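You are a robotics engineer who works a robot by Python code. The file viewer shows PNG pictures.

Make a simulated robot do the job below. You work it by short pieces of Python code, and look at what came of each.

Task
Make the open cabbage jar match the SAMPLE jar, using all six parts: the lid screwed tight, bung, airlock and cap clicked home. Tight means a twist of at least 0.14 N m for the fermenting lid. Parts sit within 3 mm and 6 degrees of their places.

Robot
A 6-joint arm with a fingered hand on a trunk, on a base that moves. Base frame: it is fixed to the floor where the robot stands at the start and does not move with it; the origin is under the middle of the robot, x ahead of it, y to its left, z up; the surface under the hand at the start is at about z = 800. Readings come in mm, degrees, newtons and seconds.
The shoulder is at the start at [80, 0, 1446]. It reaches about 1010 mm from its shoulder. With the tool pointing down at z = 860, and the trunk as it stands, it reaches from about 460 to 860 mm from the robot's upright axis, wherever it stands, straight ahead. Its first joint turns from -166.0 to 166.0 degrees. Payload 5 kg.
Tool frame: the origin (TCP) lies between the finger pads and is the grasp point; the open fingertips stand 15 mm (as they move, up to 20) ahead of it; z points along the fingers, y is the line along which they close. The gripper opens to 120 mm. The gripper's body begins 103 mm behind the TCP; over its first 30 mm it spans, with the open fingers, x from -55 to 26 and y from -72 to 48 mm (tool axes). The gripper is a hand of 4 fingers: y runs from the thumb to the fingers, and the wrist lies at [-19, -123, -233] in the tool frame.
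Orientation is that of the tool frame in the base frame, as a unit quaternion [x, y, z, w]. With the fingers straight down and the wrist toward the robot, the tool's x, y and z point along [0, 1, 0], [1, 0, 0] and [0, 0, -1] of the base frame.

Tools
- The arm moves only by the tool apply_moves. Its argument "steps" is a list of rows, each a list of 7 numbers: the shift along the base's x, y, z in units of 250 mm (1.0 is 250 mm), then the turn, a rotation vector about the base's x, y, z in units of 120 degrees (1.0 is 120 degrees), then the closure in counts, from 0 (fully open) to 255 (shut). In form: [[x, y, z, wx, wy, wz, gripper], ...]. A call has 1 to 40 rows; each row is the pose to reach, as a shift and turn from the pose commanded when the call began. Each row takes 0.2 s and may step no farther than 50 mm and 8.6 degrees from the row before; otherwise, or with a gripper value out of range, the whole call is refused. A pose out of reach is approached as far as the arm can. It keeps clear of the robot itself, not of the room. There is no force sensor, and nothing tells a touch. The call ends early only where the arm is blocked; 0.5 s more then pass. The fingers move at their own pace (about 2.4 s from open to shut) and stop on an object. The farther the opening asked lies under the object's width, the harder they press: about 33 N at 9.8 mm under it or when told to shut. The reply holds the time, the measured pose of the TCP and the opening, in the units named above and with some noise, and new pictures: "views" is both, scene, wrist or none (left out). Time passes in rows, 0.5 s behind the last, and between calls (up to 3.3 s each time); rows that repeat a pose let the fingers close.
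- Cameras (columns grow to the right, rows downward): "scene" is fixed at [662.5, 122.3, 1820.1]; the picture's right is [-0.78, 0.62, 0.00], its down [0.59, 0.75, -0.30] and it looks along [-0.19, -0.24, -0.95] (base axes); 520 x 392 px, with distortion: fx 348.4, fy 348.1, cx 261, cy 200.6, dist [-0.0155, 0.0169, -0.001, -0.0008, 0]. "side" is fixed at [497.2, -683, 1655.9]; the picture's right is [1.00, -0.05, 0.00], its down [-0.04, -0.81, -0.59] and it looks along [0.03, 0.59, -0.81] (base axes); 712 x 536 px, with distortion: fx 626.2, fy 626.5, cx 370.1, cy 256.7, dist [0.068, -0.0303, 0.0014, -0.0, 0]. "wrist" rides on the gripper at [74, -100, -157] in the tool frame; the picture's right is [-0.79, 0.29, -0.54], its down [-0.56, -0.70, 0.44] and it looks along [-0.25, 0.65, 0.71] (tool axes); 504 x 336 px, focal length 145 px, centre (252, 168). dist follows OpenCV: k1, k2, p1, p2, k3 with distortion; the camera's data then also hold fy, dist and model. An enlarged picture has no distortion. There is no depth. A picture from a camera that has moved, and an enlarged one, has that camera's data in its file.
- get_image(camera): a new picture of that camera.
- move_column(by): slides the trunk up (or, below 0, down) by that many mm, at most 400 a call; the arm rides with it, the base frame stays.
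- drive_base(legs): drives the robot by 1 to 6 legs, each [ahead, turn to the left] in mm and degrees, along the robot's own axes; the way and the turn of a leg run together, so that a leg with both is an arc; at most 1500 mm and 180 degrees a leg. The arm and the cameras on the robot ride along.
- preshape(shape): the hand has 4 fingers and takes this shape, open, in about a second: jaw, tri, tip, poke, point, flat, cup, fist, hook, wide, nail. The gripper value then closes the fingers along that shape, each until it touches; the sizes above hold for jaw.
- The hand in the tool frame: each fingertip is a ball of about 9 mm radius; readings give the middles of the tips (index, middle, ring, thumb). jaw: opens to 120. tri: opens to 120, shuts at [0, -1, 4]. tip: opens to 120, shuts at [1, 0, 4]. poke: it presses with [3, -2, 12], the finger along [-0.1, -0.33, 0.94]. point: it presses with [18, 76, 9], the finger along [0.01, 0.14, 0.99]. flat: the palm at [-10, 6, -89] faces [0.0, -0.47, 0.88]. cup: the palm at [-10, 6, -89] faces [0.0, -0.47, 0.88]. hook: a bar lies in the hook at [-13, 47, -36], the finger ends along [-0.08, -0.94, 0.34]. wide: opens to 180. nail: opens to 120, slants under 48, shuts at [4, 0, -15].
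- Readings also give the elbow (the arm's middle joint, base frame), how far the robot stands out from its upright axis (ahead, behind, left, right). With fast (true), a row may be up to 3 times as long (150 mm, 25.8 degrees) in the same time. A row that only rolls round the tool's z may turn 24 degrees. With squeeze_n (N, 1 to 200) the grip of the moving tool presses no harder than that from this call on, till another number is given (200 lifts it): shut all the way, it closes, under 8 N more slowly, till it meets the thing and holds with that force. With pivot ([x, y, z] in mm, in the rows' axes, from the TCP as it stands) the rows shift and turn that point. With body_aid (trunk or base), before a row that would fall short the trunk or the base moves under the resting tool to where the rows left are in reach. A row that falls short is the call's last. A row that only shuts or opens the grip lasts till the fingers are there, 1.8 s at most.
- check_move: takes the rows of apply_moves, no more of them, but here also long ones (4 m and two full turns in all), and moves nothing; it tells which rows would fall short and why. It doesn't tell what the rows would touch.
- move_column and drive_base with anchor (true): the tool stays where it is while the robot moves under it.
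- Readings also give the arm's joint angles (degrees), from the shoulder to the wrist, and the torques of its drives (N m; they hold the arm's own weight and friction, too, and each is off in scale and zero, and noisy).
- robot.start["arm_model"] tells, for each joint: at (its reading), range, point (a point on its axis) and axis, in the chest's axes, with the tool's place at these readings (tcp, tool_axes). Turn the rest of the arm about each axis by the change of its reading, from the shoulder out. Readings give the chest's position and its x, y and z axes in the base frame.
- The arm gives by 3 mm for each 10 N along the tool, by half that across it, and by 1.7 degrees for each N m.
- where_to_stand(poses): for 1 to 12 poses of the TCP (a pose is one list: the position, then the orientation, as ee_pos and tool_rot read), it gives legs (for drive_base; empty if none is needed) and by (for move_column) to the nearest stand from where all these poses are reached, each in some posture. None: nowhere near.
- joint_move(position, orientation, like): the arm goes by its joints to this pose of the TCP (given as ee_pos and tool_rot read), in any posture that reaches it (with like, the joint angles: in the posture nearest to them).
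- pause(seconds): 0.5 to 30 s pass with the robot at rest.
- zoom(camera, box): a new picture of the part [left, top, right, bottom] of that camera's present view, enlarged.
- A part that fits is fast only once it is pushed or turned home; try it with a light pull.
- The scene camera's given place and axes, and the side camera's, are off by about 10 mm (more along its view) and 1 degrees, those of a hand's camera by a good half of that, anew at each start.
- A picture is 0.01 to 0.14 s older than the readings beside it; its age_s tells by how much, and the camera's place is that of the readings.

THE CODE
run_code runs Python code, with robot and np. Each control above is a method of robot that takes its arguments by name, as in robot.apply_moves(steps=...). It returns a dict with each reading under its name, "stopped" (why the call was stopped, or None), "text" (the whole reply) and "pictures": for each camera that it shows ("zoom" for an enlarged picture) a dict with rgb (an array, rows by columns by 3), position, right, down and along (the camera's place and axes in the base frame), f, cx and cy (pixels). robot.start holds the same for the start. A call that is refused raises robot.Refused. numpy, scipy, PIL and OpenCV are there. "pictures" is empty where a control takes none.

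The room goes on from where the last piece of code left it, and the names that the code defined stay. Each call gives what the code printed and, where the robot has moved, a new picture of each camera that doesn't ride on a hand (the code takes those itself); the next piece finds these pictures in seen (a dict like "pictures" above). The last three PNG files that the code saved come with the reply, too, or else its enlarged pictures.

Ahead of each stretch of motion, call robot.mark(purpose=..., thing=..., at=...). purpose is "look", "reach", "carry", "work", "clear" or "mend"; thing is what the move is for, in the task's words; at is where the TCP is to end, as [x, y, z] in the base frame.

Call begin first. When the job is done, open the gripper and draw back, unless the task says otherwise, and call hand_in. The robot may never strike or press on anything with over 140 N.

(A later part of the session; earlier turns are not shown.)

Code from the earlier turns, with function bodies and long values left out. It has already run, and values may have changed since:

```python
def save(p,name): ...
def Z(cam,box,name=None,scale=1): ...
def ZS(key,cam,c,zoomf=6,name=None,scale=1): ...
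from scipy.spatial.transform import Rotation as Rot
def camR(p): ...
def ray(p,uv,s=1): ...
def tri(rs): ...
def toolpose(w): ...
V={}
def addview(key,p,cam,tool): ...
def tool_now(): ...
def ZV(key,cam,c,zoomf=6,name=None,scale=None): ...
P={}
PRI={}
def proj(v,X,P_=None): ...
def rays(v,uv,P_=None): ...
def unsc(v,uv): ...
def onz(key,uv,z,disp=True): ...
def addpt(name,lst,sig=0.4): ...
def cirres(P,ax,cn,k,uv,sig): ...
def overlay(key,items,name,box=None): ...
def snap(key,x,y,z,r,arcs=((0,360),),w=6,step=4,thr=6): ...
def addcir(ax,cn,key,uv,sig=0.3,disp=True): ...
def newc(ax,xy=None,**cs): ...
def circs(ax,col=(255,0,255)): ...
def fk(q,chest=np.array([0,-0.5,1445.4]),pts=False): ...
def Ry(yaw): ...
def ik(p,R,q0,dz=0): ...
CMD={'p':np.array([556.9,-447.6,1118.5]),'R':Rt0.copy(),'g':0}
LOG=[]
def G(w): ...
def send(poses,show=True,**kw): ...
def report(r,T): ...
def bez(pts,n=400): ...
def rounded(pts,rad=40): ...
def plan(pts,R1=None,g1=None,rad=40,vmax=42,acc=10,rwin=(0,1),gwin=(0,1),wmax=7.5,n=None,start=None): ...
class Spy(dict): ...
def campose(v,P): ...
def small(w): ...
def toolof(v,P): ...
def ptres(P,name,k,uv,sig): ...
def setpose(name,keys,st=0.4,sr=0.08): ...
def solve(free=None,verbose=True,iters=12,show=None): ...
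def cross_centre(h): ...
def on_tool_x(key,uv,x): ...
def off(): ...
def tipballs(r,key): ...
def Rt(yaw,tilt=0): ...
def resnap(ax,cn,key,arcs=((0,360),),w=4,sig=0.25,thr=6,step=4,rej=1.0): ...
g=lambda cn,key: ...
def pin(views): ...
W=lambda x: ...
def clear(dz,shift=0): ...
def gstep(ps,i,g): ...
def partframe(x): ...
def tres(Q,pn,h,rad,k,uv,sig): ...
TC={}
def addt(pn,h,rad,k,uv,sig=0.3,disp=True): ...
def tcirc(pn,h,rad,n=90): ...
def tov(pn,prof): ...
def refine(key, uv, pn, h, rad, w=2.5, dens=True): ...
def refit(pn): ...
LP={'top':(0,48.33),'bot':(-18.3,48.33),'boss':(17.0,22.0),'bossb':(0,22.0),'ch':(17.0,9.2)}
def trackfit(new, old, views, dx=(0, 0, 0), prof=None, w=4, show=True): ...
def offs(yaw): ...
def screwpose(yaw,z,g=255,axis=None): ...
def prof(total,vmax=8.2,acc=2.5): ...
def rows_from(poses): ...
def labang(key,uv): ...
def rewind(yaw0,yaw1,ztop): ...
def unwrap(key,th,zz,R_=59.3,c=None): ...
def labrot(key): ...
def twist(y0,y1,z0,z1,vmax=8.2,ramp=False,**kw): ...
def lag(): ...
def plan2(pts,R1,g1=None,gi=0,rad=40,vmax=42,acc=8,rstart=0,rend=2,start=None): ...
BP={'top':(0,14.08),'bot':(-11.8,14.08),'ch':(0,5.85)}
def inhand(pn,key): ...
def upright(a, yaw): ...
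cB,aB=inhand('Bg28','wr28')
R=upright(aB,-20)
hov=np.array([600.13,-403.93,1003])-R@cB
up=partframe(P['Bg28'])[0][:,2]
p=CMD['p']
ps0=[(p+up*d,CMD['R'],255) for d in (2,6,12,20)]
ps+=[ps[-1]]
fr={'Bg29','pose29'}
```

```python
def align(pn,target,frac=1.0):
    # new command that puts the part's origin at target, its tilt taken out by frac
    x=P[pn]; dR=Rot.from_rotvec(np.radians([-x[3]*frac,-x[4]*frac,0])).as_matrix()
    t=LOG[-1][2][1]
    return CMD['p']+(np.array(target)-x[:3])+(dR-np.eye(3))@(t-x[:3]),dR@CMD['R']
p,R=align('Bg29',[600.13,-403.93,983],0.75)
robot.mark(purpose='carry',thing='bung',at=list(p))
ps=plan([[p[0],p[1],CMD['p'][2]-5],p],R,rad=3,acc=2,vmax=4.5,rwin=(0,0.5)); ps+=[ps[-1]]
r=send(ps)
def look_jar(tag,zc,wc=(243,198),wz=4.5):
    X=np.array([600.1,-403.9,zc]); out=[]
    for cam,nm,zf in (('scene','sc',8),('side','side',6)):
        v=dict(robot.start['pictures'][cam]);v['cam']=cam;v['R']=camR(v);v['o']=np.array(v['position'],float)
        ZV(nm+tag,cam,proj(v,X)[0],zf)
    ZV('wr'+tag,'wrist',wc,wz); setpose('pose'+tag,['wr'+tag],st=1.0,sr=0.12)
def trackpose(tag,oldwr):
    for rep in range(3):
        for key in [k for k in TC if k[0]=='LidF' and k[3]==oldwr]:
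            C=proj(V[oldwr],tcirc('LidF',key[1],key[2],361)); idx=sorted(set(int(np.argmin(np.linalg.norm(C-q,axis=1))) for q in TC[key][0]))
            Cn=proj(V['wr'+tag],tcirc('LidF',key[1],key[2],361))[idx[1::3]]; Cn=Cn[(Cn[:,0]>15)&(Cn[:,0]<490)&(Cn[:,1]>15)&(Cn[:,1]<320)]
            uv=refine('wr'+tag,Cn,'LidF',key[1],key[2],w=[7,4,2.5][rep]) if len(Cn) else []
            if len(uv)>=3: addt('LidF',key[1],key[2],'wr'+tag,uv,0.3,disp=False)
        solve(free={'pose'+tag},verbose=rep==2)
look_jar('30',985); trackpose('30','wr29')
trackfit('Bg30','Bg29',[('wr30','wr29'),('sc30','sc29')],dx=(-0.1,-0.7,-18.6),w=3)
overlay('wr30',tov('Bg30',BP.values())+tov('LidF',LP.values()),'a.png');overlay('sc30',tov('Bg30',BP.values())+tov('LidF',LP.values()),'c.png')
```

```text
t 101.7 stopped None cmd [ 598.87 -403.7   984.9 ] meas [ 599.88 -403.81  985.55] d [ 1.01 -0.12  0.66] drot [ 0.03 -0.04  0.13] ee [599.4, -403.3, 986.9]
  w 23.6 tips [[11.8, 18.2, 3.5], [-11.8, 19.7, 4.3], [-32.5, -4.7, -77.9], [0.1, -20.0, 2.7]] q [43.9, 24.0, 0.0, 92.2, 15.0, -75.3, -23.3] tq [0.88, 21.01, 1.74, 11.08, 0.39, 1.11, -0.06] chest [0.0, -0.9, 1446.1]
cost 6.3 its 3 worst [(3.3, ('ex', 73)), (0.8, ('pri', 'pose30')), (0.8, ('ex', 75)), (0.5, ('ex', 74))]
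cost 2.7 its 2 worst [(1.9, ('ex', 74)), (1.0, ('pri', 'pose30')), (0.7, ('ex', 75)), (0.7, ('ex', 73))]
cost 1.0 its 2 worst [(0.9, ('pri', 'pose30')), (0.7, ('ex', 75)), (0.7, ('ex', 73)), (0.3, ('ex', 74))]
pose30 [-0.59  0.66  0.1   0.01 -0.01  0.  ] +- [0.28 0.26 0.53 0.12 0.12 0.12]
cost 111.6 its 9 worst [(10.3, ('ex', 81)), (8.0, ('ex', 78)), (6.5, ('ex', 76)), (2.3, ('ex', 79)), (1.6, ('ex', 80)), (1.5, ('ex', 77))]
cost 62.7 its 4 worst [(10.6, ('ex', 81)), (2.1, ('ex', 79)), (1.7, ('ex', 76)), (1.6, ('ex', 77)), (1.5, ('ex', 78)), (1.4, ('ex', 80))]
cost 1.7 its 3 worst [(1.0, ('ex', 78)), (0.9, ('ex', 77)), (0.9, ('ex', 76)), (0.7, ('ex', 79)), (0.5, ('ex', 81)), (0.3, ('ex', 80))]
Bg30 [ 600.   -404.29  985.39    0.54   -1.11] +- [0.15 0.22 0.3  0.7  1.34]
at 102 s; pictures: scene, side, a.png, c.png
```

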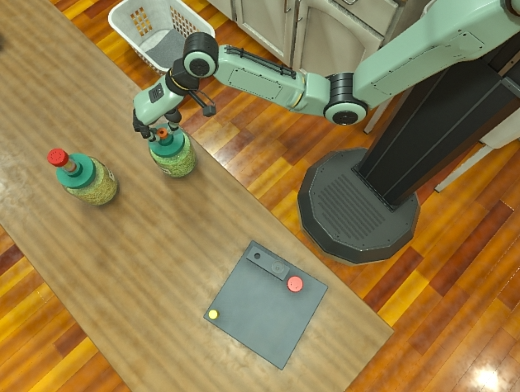

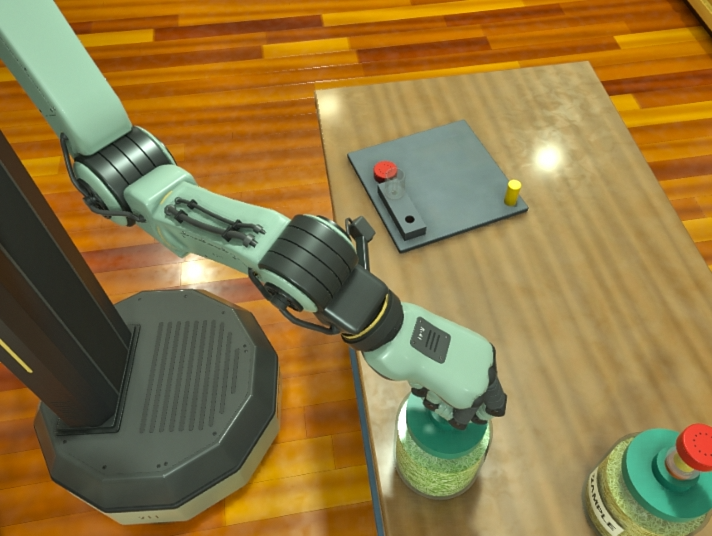

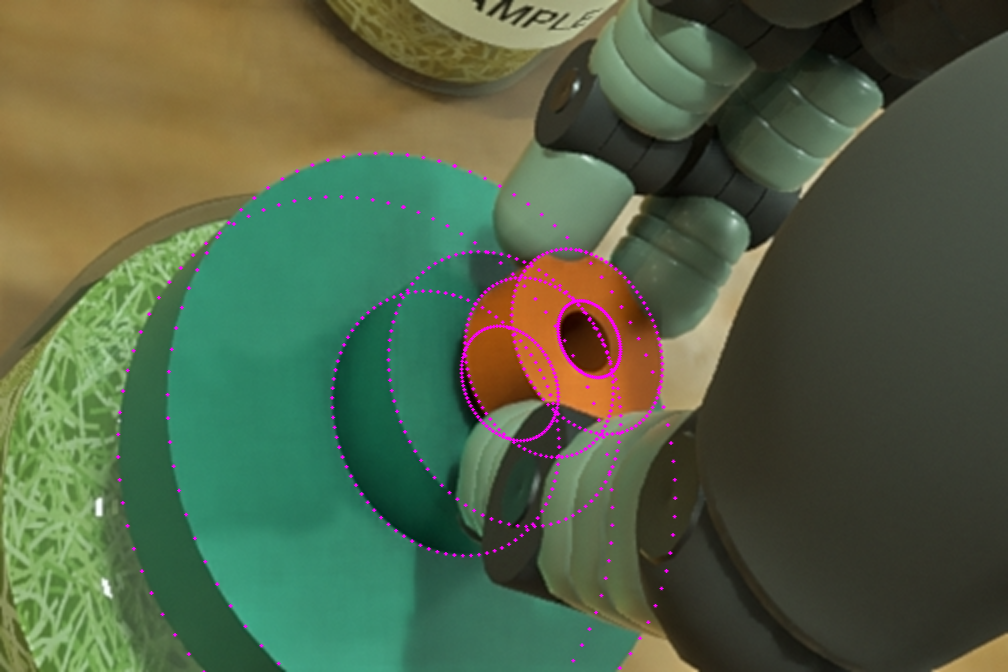

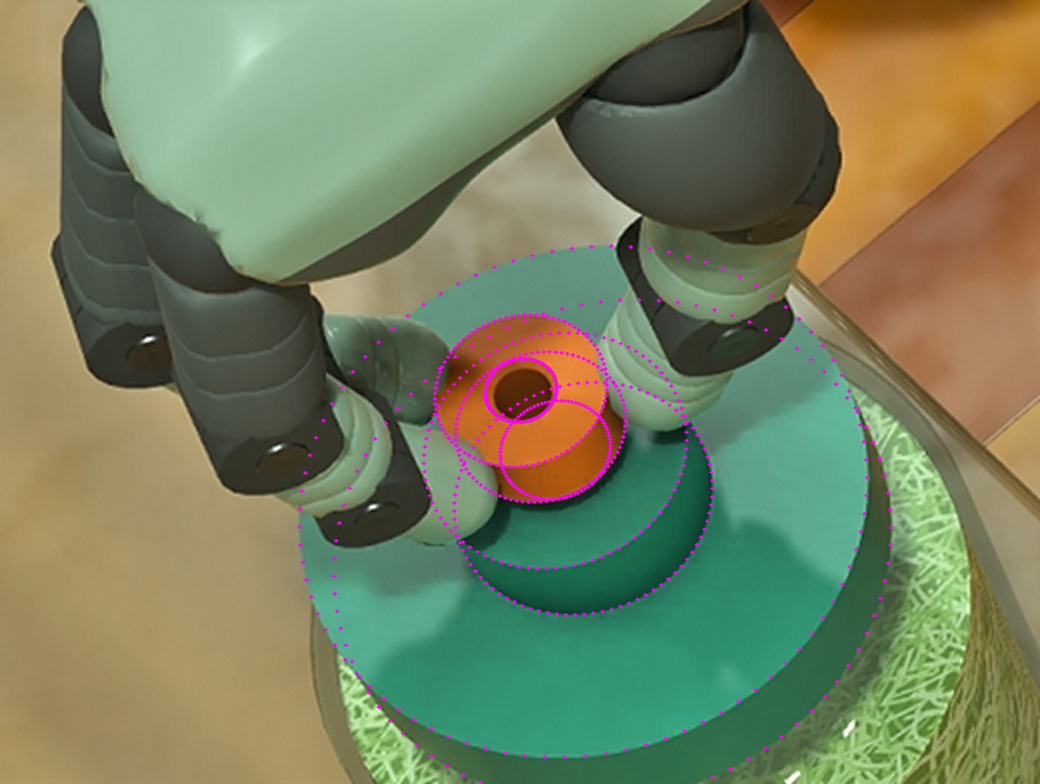

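```python
p=CMD['p']+[0,0.15,-6]
robot.mark(purpose='work',thing='bung',at=list(p))
ps=[(CMD['p']+(p-CMD['p'])*u,CMD['R'],255) for u in (0.15,0.4,0.65,0.87,1,1)]
r=send(ps,squeeze_n=12)
look_jar('31',985); trackpose('31','wr29')
trackfit('Bg31','Bg29',[('wr31','wr29'),('sc31','sc29')],dx=(-0.1,-0.7,LOG[-1][2][1][2]-1002.3),w=3)
overlay('wr31',tov('Bg31',BP.values())+tov('LidF',LP.values()),'a.png');overlay('sc31',tov('Bg31',BP.values())+tov('LidF',LP.values()),'c.png')
```

```text
t 103.0 stopped None cmd [ 598.87 -403.55  978.9 ] meas [ 598.92 -402.61  981.47] d [0.05 0.94 2.57] drot [ 0.15 -0.01  0.14] ee [598.1, -403.0, 981.6]
  w 22.3 tips [[11.8, 18.2, 3.5], [-11.9, 18.8, 4.1], [-32.5, -4.7, -77.9], [0.1, -20.0, 2.7]] q [43.9, 23.8, 0.0, 91.7, 15.0, -74.7, -23.5] tq [0.93, 22.8, 1.37, 10.75, 0.38, 1.6, -0.04] chest [-0.3, -0.7, 1446.1]
cost 43.3 its 4 worst [(7.4, ('ex', 83)), (4.5, ('ex', 84)), (3.3, ('ex', 82)), (0.6, ('pri', 'pose31'))]
cost 2.1 its 3 worst [(1.8, ('ex', 83)), (0.6, ('ex', 82)), (0.6, ('ex', 84)), (0.2, ('pri', 'pose31'))]
cost 0.8 its 2 worst [(0.9, ('ex', 83)), (0.7, ('ex', 82)), (0.5, ('ex', 84)), (0.3, ('pri', 'pose31'))]
pose31 [-0.04 -0.13 -0.27 -0.    0.   -0.  ] +- [0.29 0.26 0.53 0.12 0.12 0.12]
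cost 77.7 its 5 worst [(10.9, ('ex', 90)), (4.3, ('ex', 85)), (3.2, ('ex', 86)), (1.7, ('ex', 87)), (1.6, ('ex', 89)), (1.5, ('ex', 88))]
cost 9.0 its 4 worst [(2.8, ('ex', 87)), (2.6, ('ex', 85)), (1.6, ('ex', 86)), (0.9, ('ex', 88)), (0.5, ('ex', 90)), (0.2, ('ex', 89))]
cost 6.7 its 3 worst [(2.5, ('ex', 87)), (1.9, ('ex', 85)), (1.3, ('ex', 86)), (1.0, ('ex', 90)), (0.9, ('ex', 88)), (0.3, ('ex', 89))]
Bg31 [ 599.78 -403.91  981.15    0.31   -1.01] +- [0.14 0.23 0.3  0.7  1.26]
at 103 s; pictures: scene, side, a.png, c.png
```

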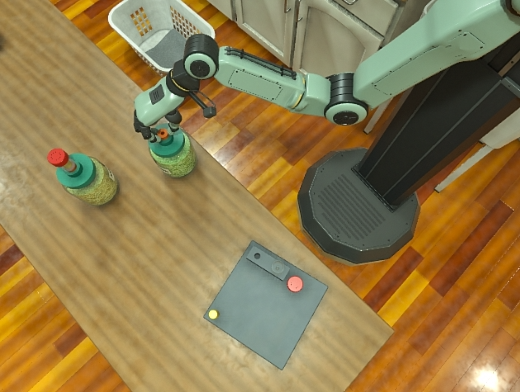

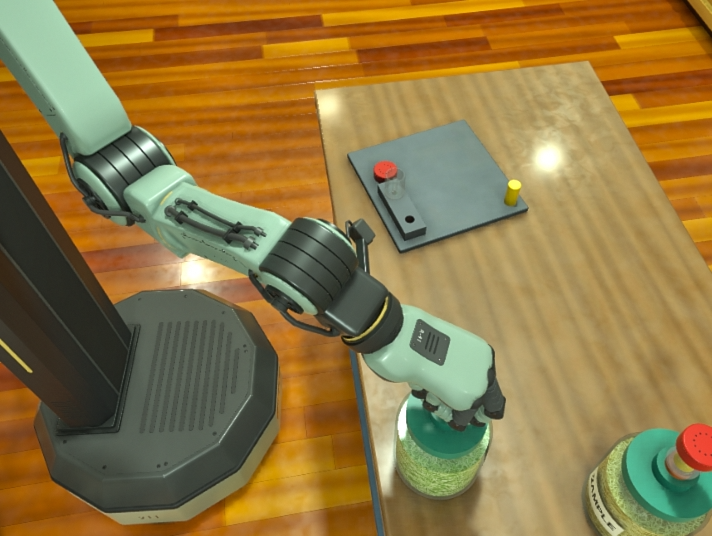

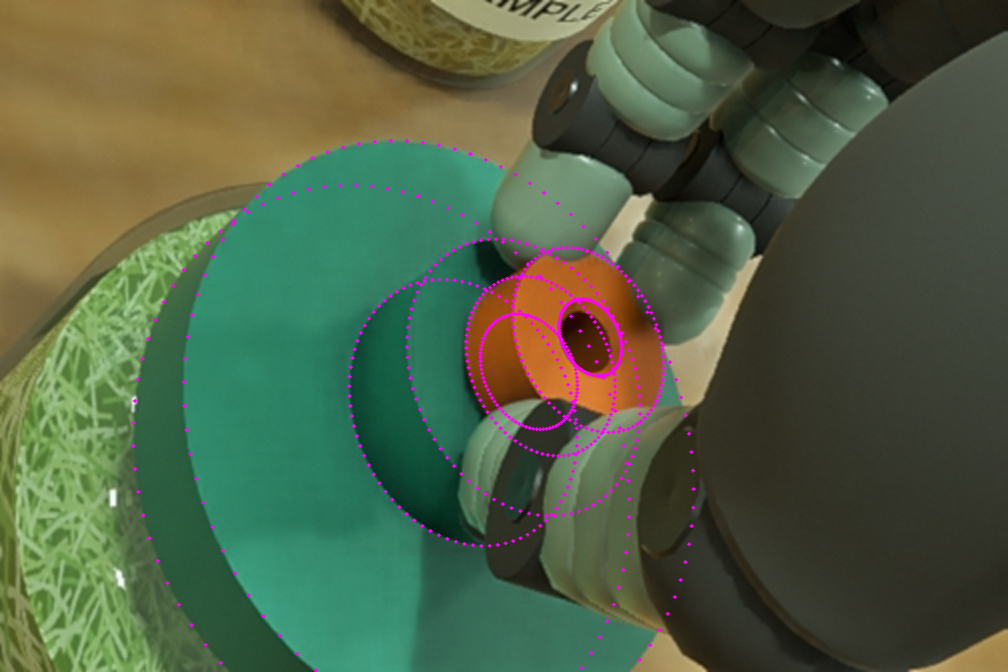

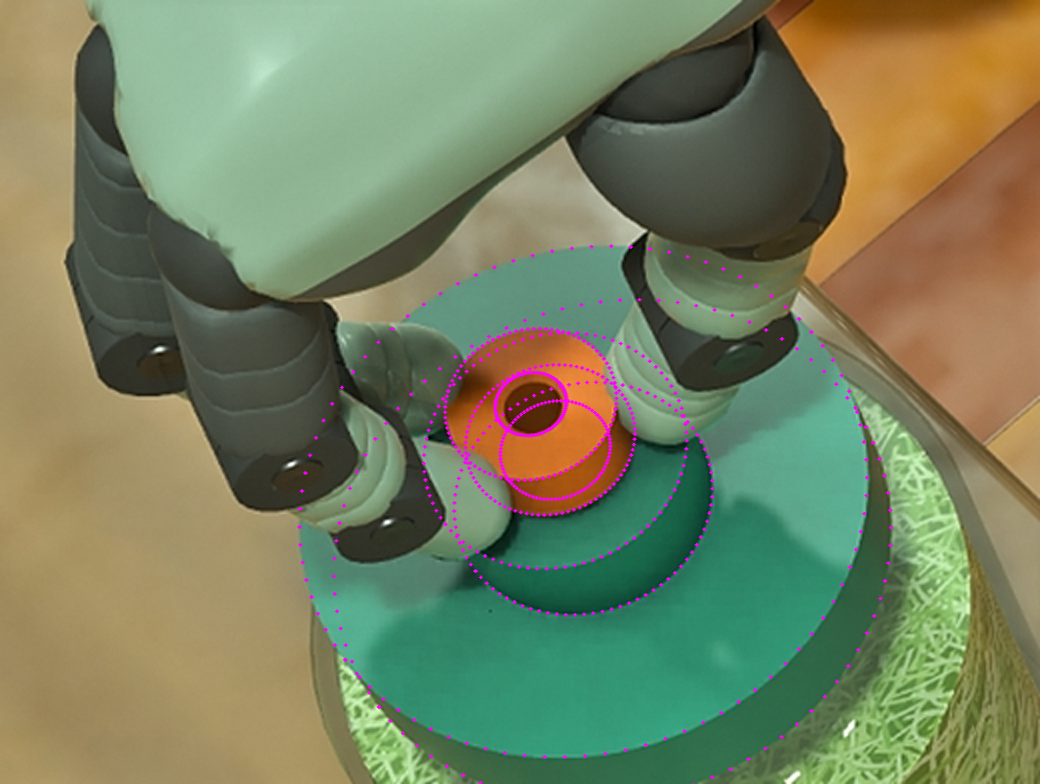

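```python
p=CMD['p']+[0.2,0,-6]; R0=CMD['R']
ps=[(CMD['p']+(p-CMD['p'])*u,R0@Rot.from_euler('x',2.0*u,degrees=True).as_matrix(),255) for u in (0.15,0.4,0.65,0.87,1,1)]
robot.mark(purpose='work',thing='bung',at=list(p))
r=send(ps)
look_jar('32',985); trackpose('32','wr29')
trackfit('Bg32','Bg29',[('wr32','wr29'),('sc32','sc29')],dx=(-0.1,-0.7,LOG[-1][2][1][2]-1002.3),w=3)
overlay('wr32',tov('Bg32',BP.values())+tov('LidF',LP.values()),'a.png');overlay('sc32',tov('Bg32',BP.values())+tov('LidF',LP.values()),'c.png')
```

```text
t 104.3 stopped None cmd [ 599.07 -403.55  972.9 ] meas [ 600.53 -403.51  980.42] d [1.46 0.04 7.52] drot [-0.03 -0.34  0.11] ee [598.6, -402.4, 980.1]
  w 22.2 tips [[11.8, 18.2, 3.5], [-12.1, 19.3, 3.8], [-32.5, -4.7, -77.9], [0.1, -18.7, 2.8]] q [43.6, 24.8, 0.0, 90.3, 14.1, -76.0, -23.0] tq [1.18, 16.32, 1.06, 6.74, -0.48, 0.65, -0.09] chest [-2.1, 2.2, 1447.4]
cost 30.2 its 5 worst [(5.6, ('ex', 92)), (4.7, ('ex', 91)), (2.0, ('ex', 93)), (1.8, ('pri', 'pose32'))]
cost 9.0 its 3 worst [(3.5, ('ex', 92)), (1.9, ('pri', 'pose32')), (1.4, ('ex', 93)), (0.4, ('ex', 91))]
cost 4.0 its 2 worst [(1.9, ('pri', 'pose32')), (1.5, ('ex', 93)), (1.3, ('ex', 92)), (0.6, ('ex', 91))]
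pose32 [-1.56  0.89 -0.72  0.01  0.02 -0.  ] +- [0.27 0.26 0.53 0.12 0.12 0.12]
cost 67.5 its 7 worst [(10.6, ('ex', 99)), (2.9, ('ex', 97)), (2.2, ('ex', 95)), (1.9, ('ex', 94)), (1.8, ('ex', 98)), (1.6, ('ex', 96))]
cost 67.1 its 5 worst [(10.5, ('ex', 99)), (2.8, ('ex', 97)), (2.1, ('ex', 96)), (2.0, ('ex', 94)), (1.9, ('ex', 95)), (1.8, ('ex', 98))]
cost 63.1 its 7 worst [(10.2, ('ex', 99)), (2.7, ('ex', 94)), (2.2, ('ex', 97)), (2.0, ('ex', 98)), (1.9, ('ex', 96)), (1.7, ('ex', 95))]
Bg32 [ 600.82 -404.21  978.94   -0.09    4.43] +- [0.14 0.22 0.31 0.76 1.27]
at 104 s; pictures: scene, side, a.png, c.png
```

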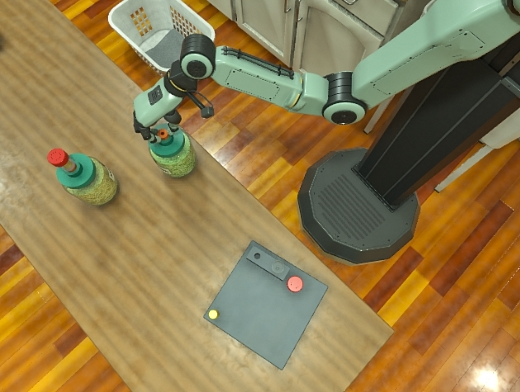

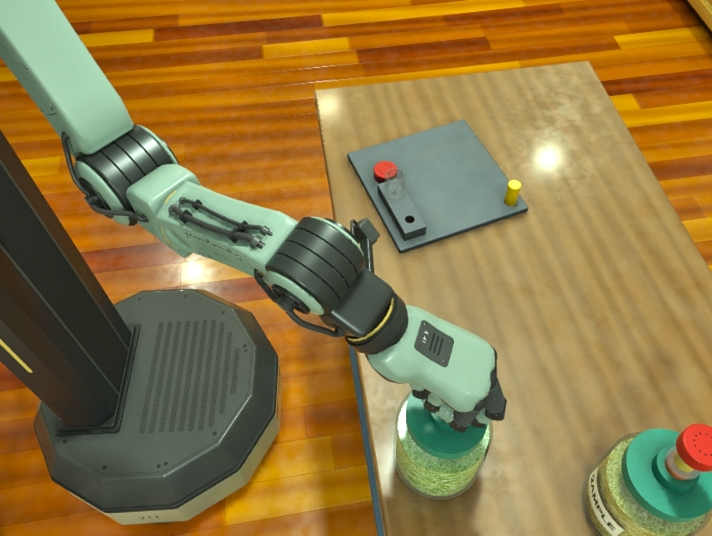

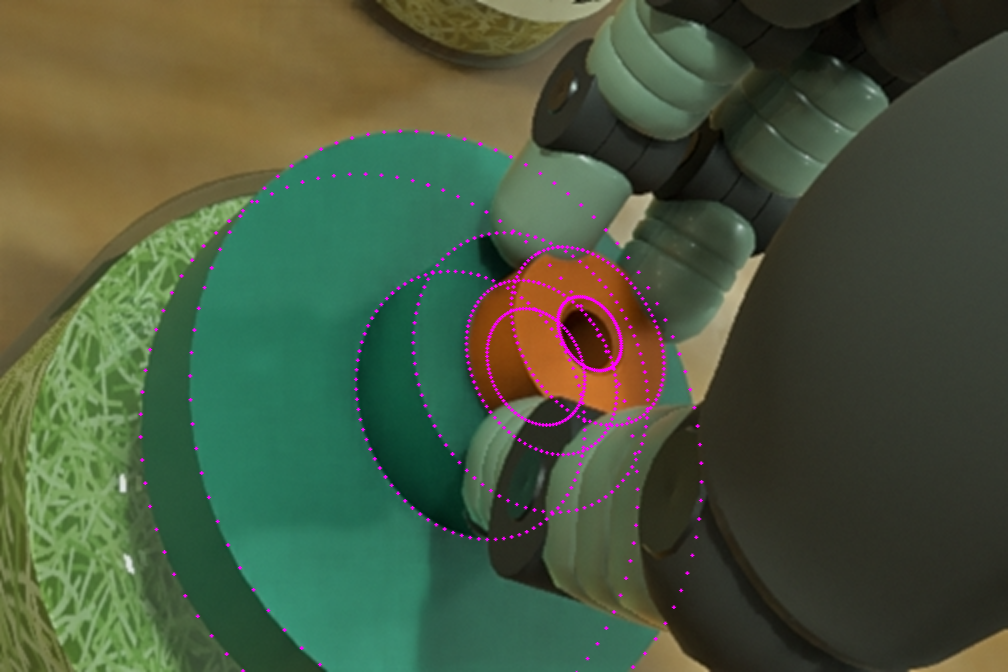

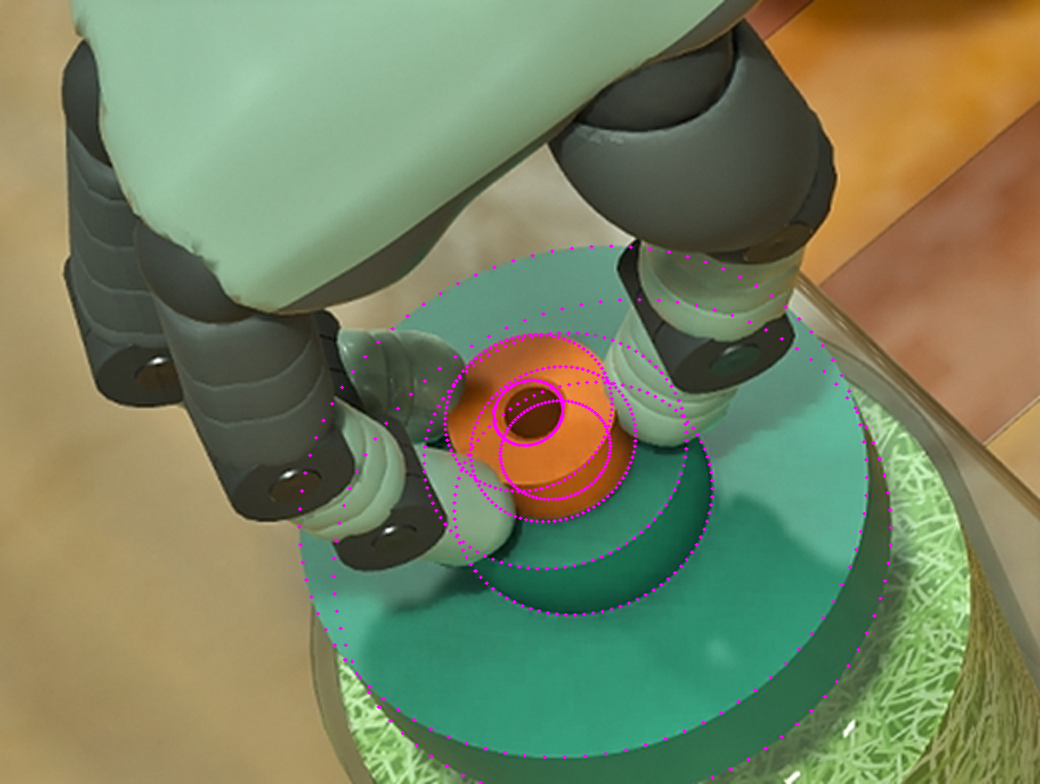

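```python
p=CMD['p']+[0,0,7]; R0=CMD['R']; R=Rt(-20,0)
th=np.array([0.1,-30.4,4.2]); offj=np.array([0.3,0.8,-1.0])
top=np.array([600.13,-403.93,995])-R@th-offj
ps0=[(p,R0,255),(p,R0,G(40))]
ps=ps0+plan2([[p[0],p[1],top[2]+3],top+[0,0,3],top],R,rad=[8,3],acc=5,vmax=14,rstart=1,rend=0,start=ps0[-1]); ps+=[ps[-1]]
robot.mark(purpose='reach',thing='bung',at=list(top))
r=send(ps)
look_jar('33',985,wc=(225,215),wz=3.5)
P['Bg33']=np.array([600.13,-403.93,979.5,0,0.])
overlay('wr33',tov('Bg33',BP.values())+tov('LidF',LP.values())+tipballs(r,'wr33'),'a.png');overlay('sc33',tov('Bg33',BP.values())+tipballs(r,'wr33'),'c.png');overlay('side33',tov('Bg33',BP.values())+tipballs(r,'wr33'),'b.png')
print(LOG[-1][2][0]@np.array(r['fingertips'][3])+LOG[-1][2][1])
```

```text
t 107.5 stopped None cmd [ 628.36 -415.22 1000.2 ] meas [ 628.47 -415.79  999.7 ] d [ 0.11 -0.57 -0.5 ] drot [ 0.26 -0.06  0.2 ] ee [627.3, -417.1, 999.3]
  w 41.4 tips [[10.4, 27.4, 3.9], [-11.9, 28.6, 4.7], [-32.9, -9.7, -65.7], [-0.2, -30.5, 2.4]] q [42.8, 33.0, 0.0, 81.7, 13.9, -80.4, -20.9] tq [0.31, 25.57, 1.93, 11.68, 0.62, 1.28, -0.01] chest [1.0, -0.7, 1445.9]
[ 599.71 -405.64  997.32]
at 108 s; pictures: scene, side, a.png, c.png, b.png
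```

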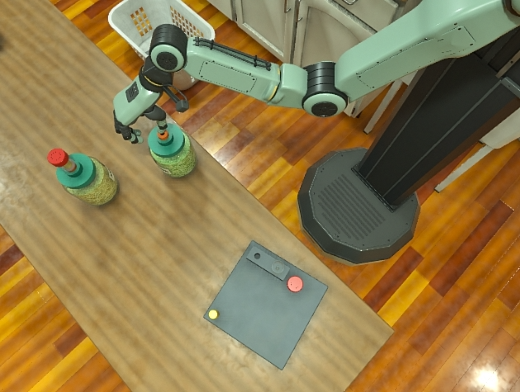

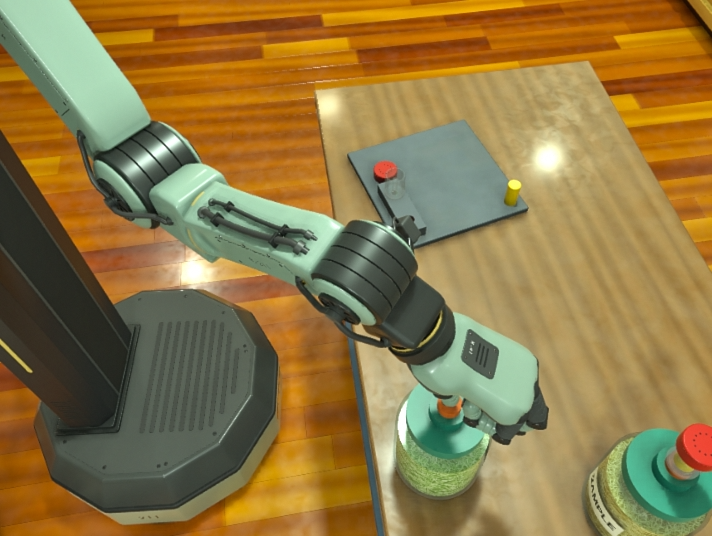

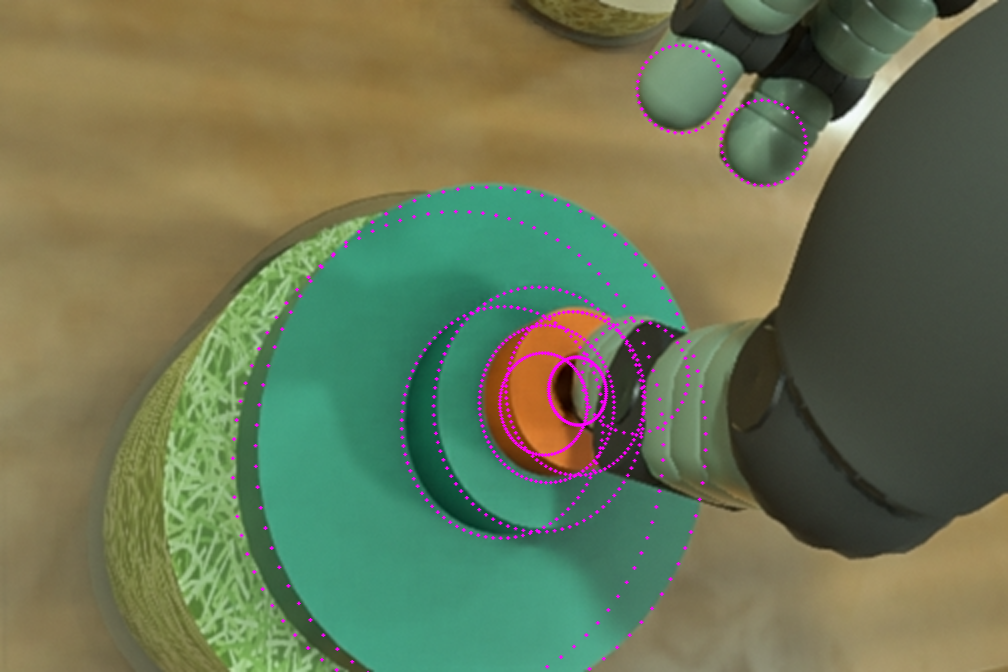

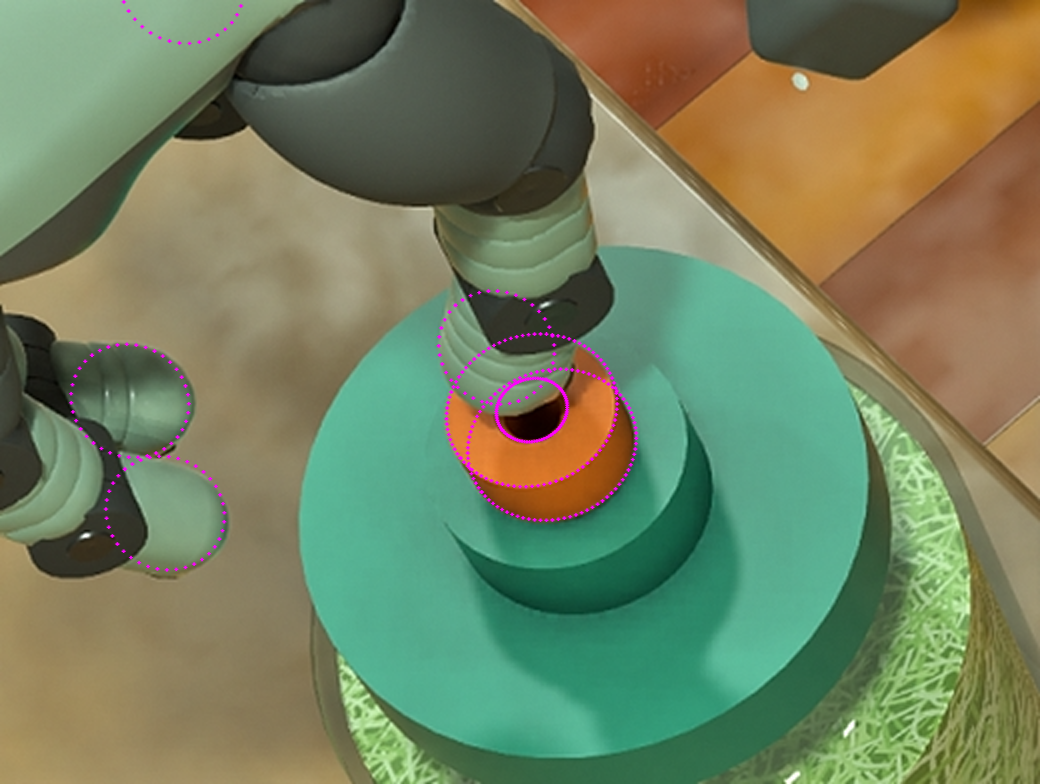

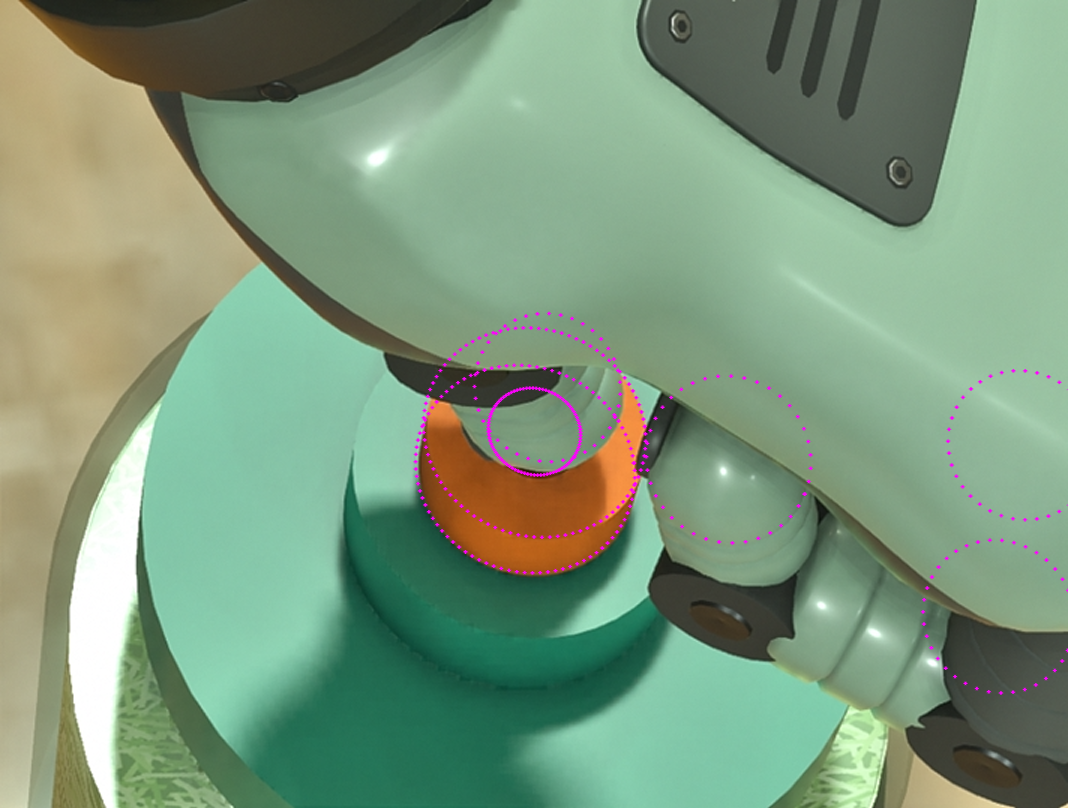

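```python
p=CMD['p']+[1.2,0.6,-16]
robot.mark(purpose='work',thing='bung',at=list(p))
ps=plan([CMD['p']+[1.2,0.6,-4],p],rad=2,acc=1.5,vmax=3); ps+=[ps[-1]]
r=send(ps)
look_jar('34',985,wc=(225,215),wz=3.5)
def fit_on_axis(pn,z0,specs,w=4):
    P[pn]=np.array([600.13,-403.93,z0,0,0.]); PRI[pn]=(P[pn].copy(),np.array([2,2,10,1.5,1.5]))
    for rep in range(3):
        for (h,rad),key,arcs in specs:
            uv=snap(key,P[pn][0],P[pn][1],P[pn][2]+h,rad,arcs,w=[w*1.5,w,2.5][rep],step=8)
            if len(uv)>=3: addt(pn,h,rad,key,uv,0.3,disp=False)
        solve(free={pn},verbose=rep==2)
def bspec(t): return [(BP['top'],'sc'+t,((30,150),)),(BP['bot'],'sc'+t,((50,150),)),(BP['top'],'side'+t,((200,310),)),(BP['bot'],'side'+t,((200,300),))]
fit_on_axis('Bg33',979.3,bspec('33'));fit_on_axis('Bg34',978.3,bspec('34'))
overlay('sc34',tov('Bg34',BP.values()),'c.png');overlay('side34',tov('Bg34',BP.values()),'b.png');overlay('wr34',tov('Bg34',BP.values()),'a.png')
```

```text
t 109.4 stopped None cmd [ 629.56 -414.62  984.2 ] meas [ 631.41 -414.67  991.9 ] d [ 1.84 -0.05  7.7 ] drot [0.03 0.12 0.16] ee [630.1, -413.8, 992.7]
  w 40.4 tips [[10.4, 27.4, 3.9], [-11.9, 28.6, 4.7], [-32.9, -9.7, -65.7], [-1.6, -29.4, 3.9]] q [42.4, 33.1, 0.0, 80.1, 13.5, -79.0, -20.9] tq [0.02, 16.9, 1.35, 5.42, -0.39, -0.05, -0.1] chest [-1.8, 1.6, 1445.6]
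cost 0.3 its 3 worst [(0.4, ('ex', 100)), (0.4, ('ex', 101)), (0.4, ('ex', 103)), (0.4, ('ex', 102)), (0.2, ('pri', 'Bg33'))]
cost 0.3 its 2 worst [(0.4, ('ex', 101)), (0.4, ('ex', 100)), (0.4, ('ex', 102)), (0.4, ('ex', 103)), (0.2, ('pri', 'Bg33'))]
cost 0.3 its 1 worst [(0.4, ('ex', 101)), (0.4, ('ex', 100)), (0.4, ('ex', 102)), (0.4, ('ex', 103)), (0.2, ('pri', 'Bg33'))]
Bg33 [ 600.41 -404.11  979.13   -0.06    0.04] +- [0.13 0.08 0.16 0.68 0.94]
cost 0.2 its 2 worst [(0.4, ('ex', 105)), (0.3, ('ex', 104)), (0.3, ('ex', 107)), (0.3, ('ex', 106)), (0.1, ('pri', 'Bg34'))]
cost 0.2 its 2 worst [(0.4, ('ex', 107)), (0.4, ('ex', 104)), (0.3, ('ex', 105)), (0.3, ('ex', 106)), (0.1, ('pri', 'Bg34'))]
cost 0.3 its 1 worst [(0.4, ('ex', 107)), (0.4, ('ex', 105)), (0.4, ('ex', 104)), (0.3, ('ex', 106)), (0.1, ('pri', 'Bg34'))]
Bg34 [ 600.11 -403.89  977.91   -0.09    0.09] +- [0.13 0.08 0.16 0.69 0.92]
at 109 s; pictures: scene, side, c.png, b.png, a.png
```

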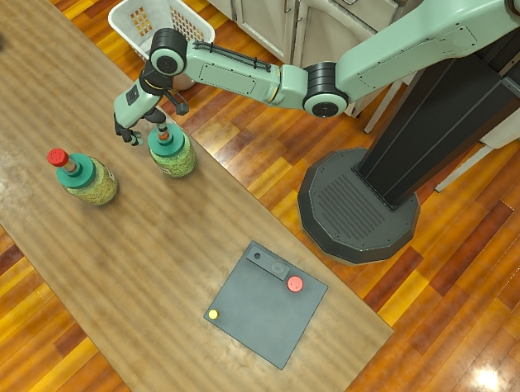

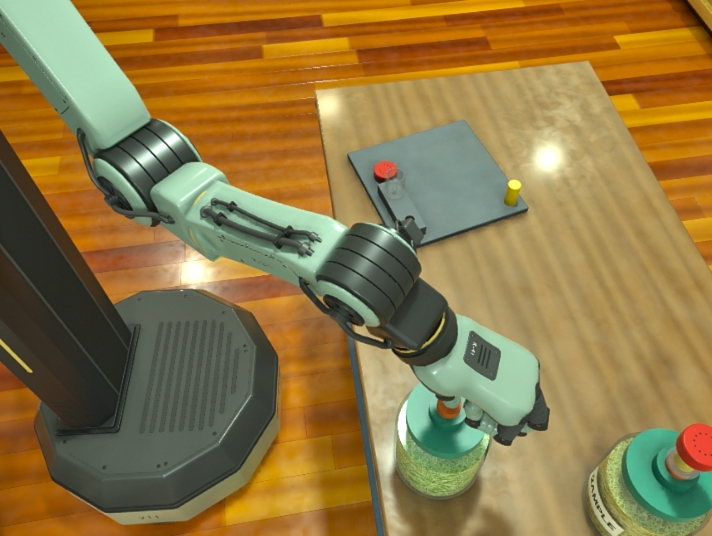

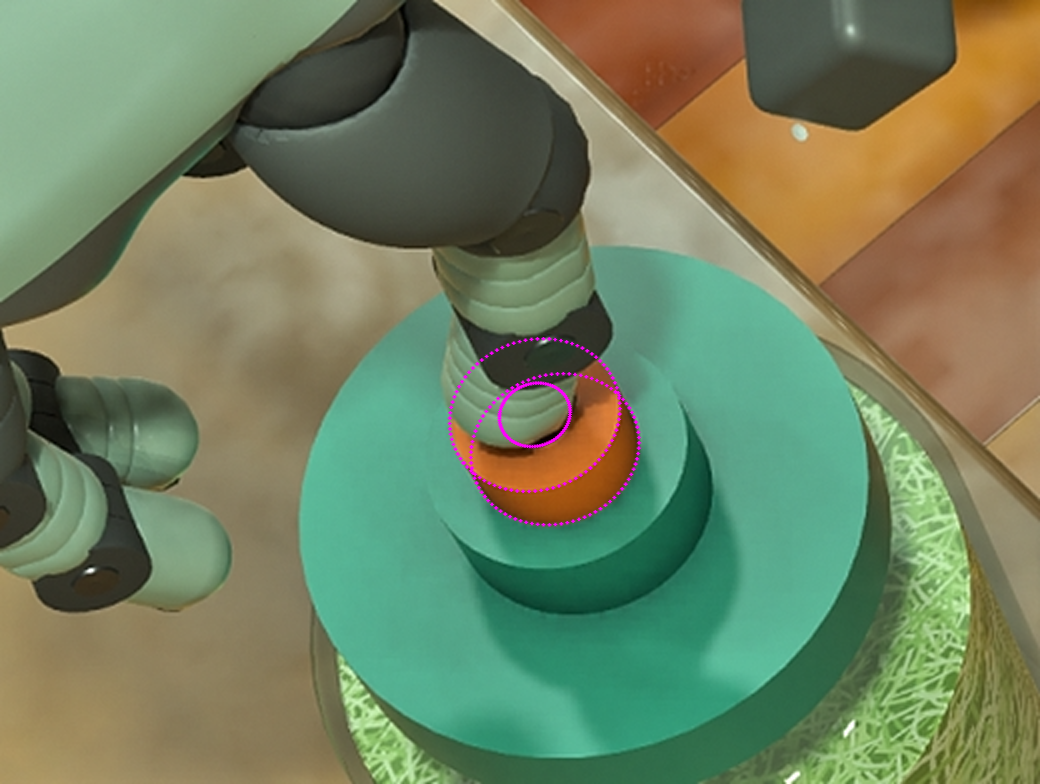

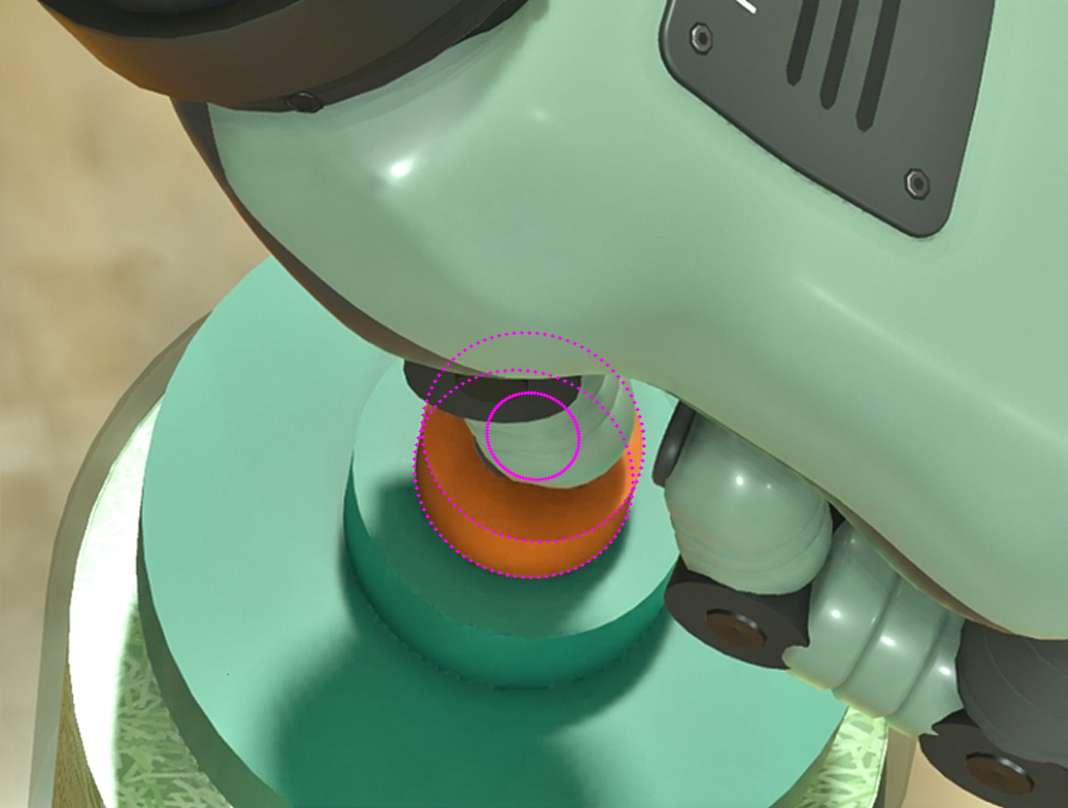

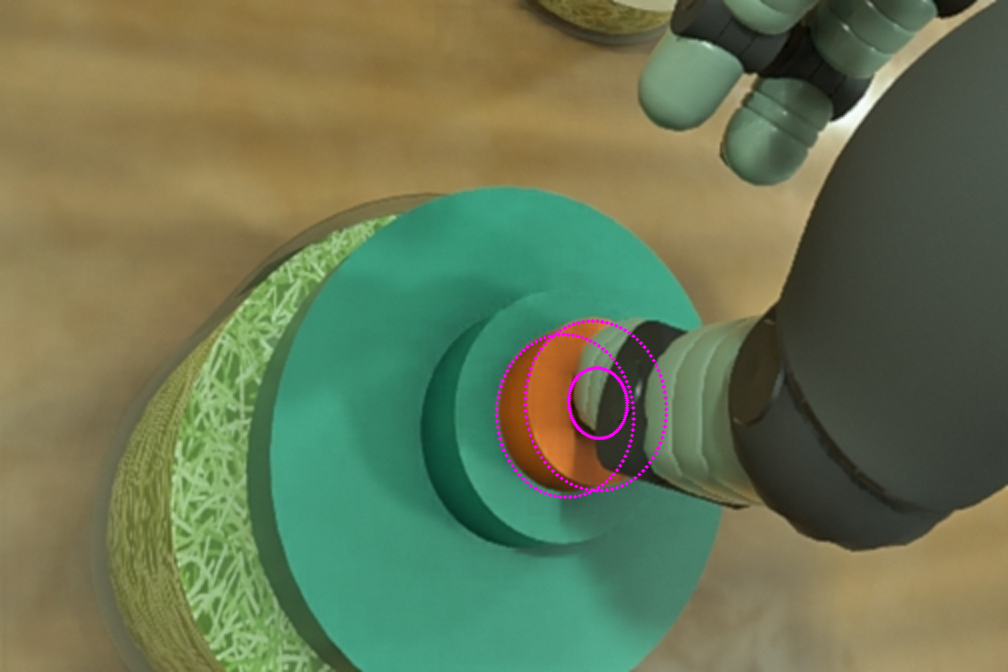

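```python
p=CMD['p'].copy()
tgt=np.array([*P['A'],853+3.8])+[0.1,-0.2,0.3]
ps=plan2([[p[0],p[1],1035],[tgt[0],tgt[1],1000],tgt],Rt(0,2),G(56),gi=6,rad=[35,90],rstart=4,rend=3); ps+=[ps[-1]]
print(len(ps),robot.check_move(steps=rows_from(ps))['text']); print(np.array([q[0] for q in ps[-9:]]))
robot.mark(purpose='reach',thing='airlock',at=list(tgt))
r=send(ps)
ZV('wr35','wrist',(258,195),4,'a.png');ZV('side35','side',(396,180),6,'b.png')
setpose('pose35',['wr35','side35'],st=1.0,sr=0.12)
overlay('wr35',circs('A')+tipballs(r,'wr35'),'a.png');overlay('side35',circs('A')+tipballs(r,'wr35'),'b.png')
look_jar('35j',985)
fit_on_axis('Bg35',977.9,[(BP['top'],'sc35j',((0,360),)),(BP['bot'],'sc35j',((30,150),)),(BP['top'],'side35j',((0,360),)),(BP['bot'],'side35j',((200,300),))])
overlay('side35j',tov('Bg35',BP.values()),'c.png')
```

```text
21 every row is in reach
fingertips at the last pose, as now bent (base frame): [[601.0, 58.0, 854.0], [602.0, 35.0, 854.0], [561.0, 14.0, 923.0], [543.0, 46.0, 852.0]]
[[ 580.96  -22.71 1004.05]
 [ 576.27   15.1   987.81]
 [ 573.25   39.44  955.07]
 [ 572.37   46.57  920.36]
 [ 572.33   46.89  892.69]
 [ 572.33   46.89  872.92]
 [ 572.33   46.89  861.05]
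 [ 572.33   46.89  857.1 ]
 [ 572.33   46.89  857.1 ]]
t 113.7 stopped None cmd [572.33  46.89 857.1 ] meas [573.    46.71 856.48] d [ 0.67 -0.18 -0.62] drot [-0.04  0.09  0.01] ee [572.7, 46.4, 856.6]
  w 54.6 tips [[10.8, 37.4, 3.9], [-12.4, 36.7, 3.9], [-32.9, -9.7, -65.7], [0.4, -38.5, 4.4]] q [-4.2, -2.1, 0.0, 106.5, -2.9, -65.6, 4.4] tq [0.27, 11.76, 2.0, 12.25, -0.08, 1.29, 0.03] chest [1.8, -0.3, 1444.9]
cost 0.6 its 2 worst [(0.8, ('ex', 110)), (0.6, ('ex', 108)), (0.3, ('ex', 109)), (0.2, ('ex', 111)), (0.0, ('pri', 'Bg35'))]
cost 0.6 its 1 worst [(0.8, ('ex', 110)), (0.6, ('ex', 108)), (0.3, ('ex', 109)), (0.2, ('ex', 111)), (0.0, ('pri', 'Bg35'))]
cost 0.6 its 1 worst [(0.8, ('ex', 110)), (0.6, ('ex', 108)), (0.2, ('ex', 109)), (0.2, ('ex', 111)), (0.0, ('pri', 'Bg35'))]
Bg35 [ 600.11 -403.9   977.84    0.01    0.  ] +- [0.11 0.1  0.17 0.83 1.  ]
at 114 s; pictures: scene, side, a.png, b.png, c.png
```

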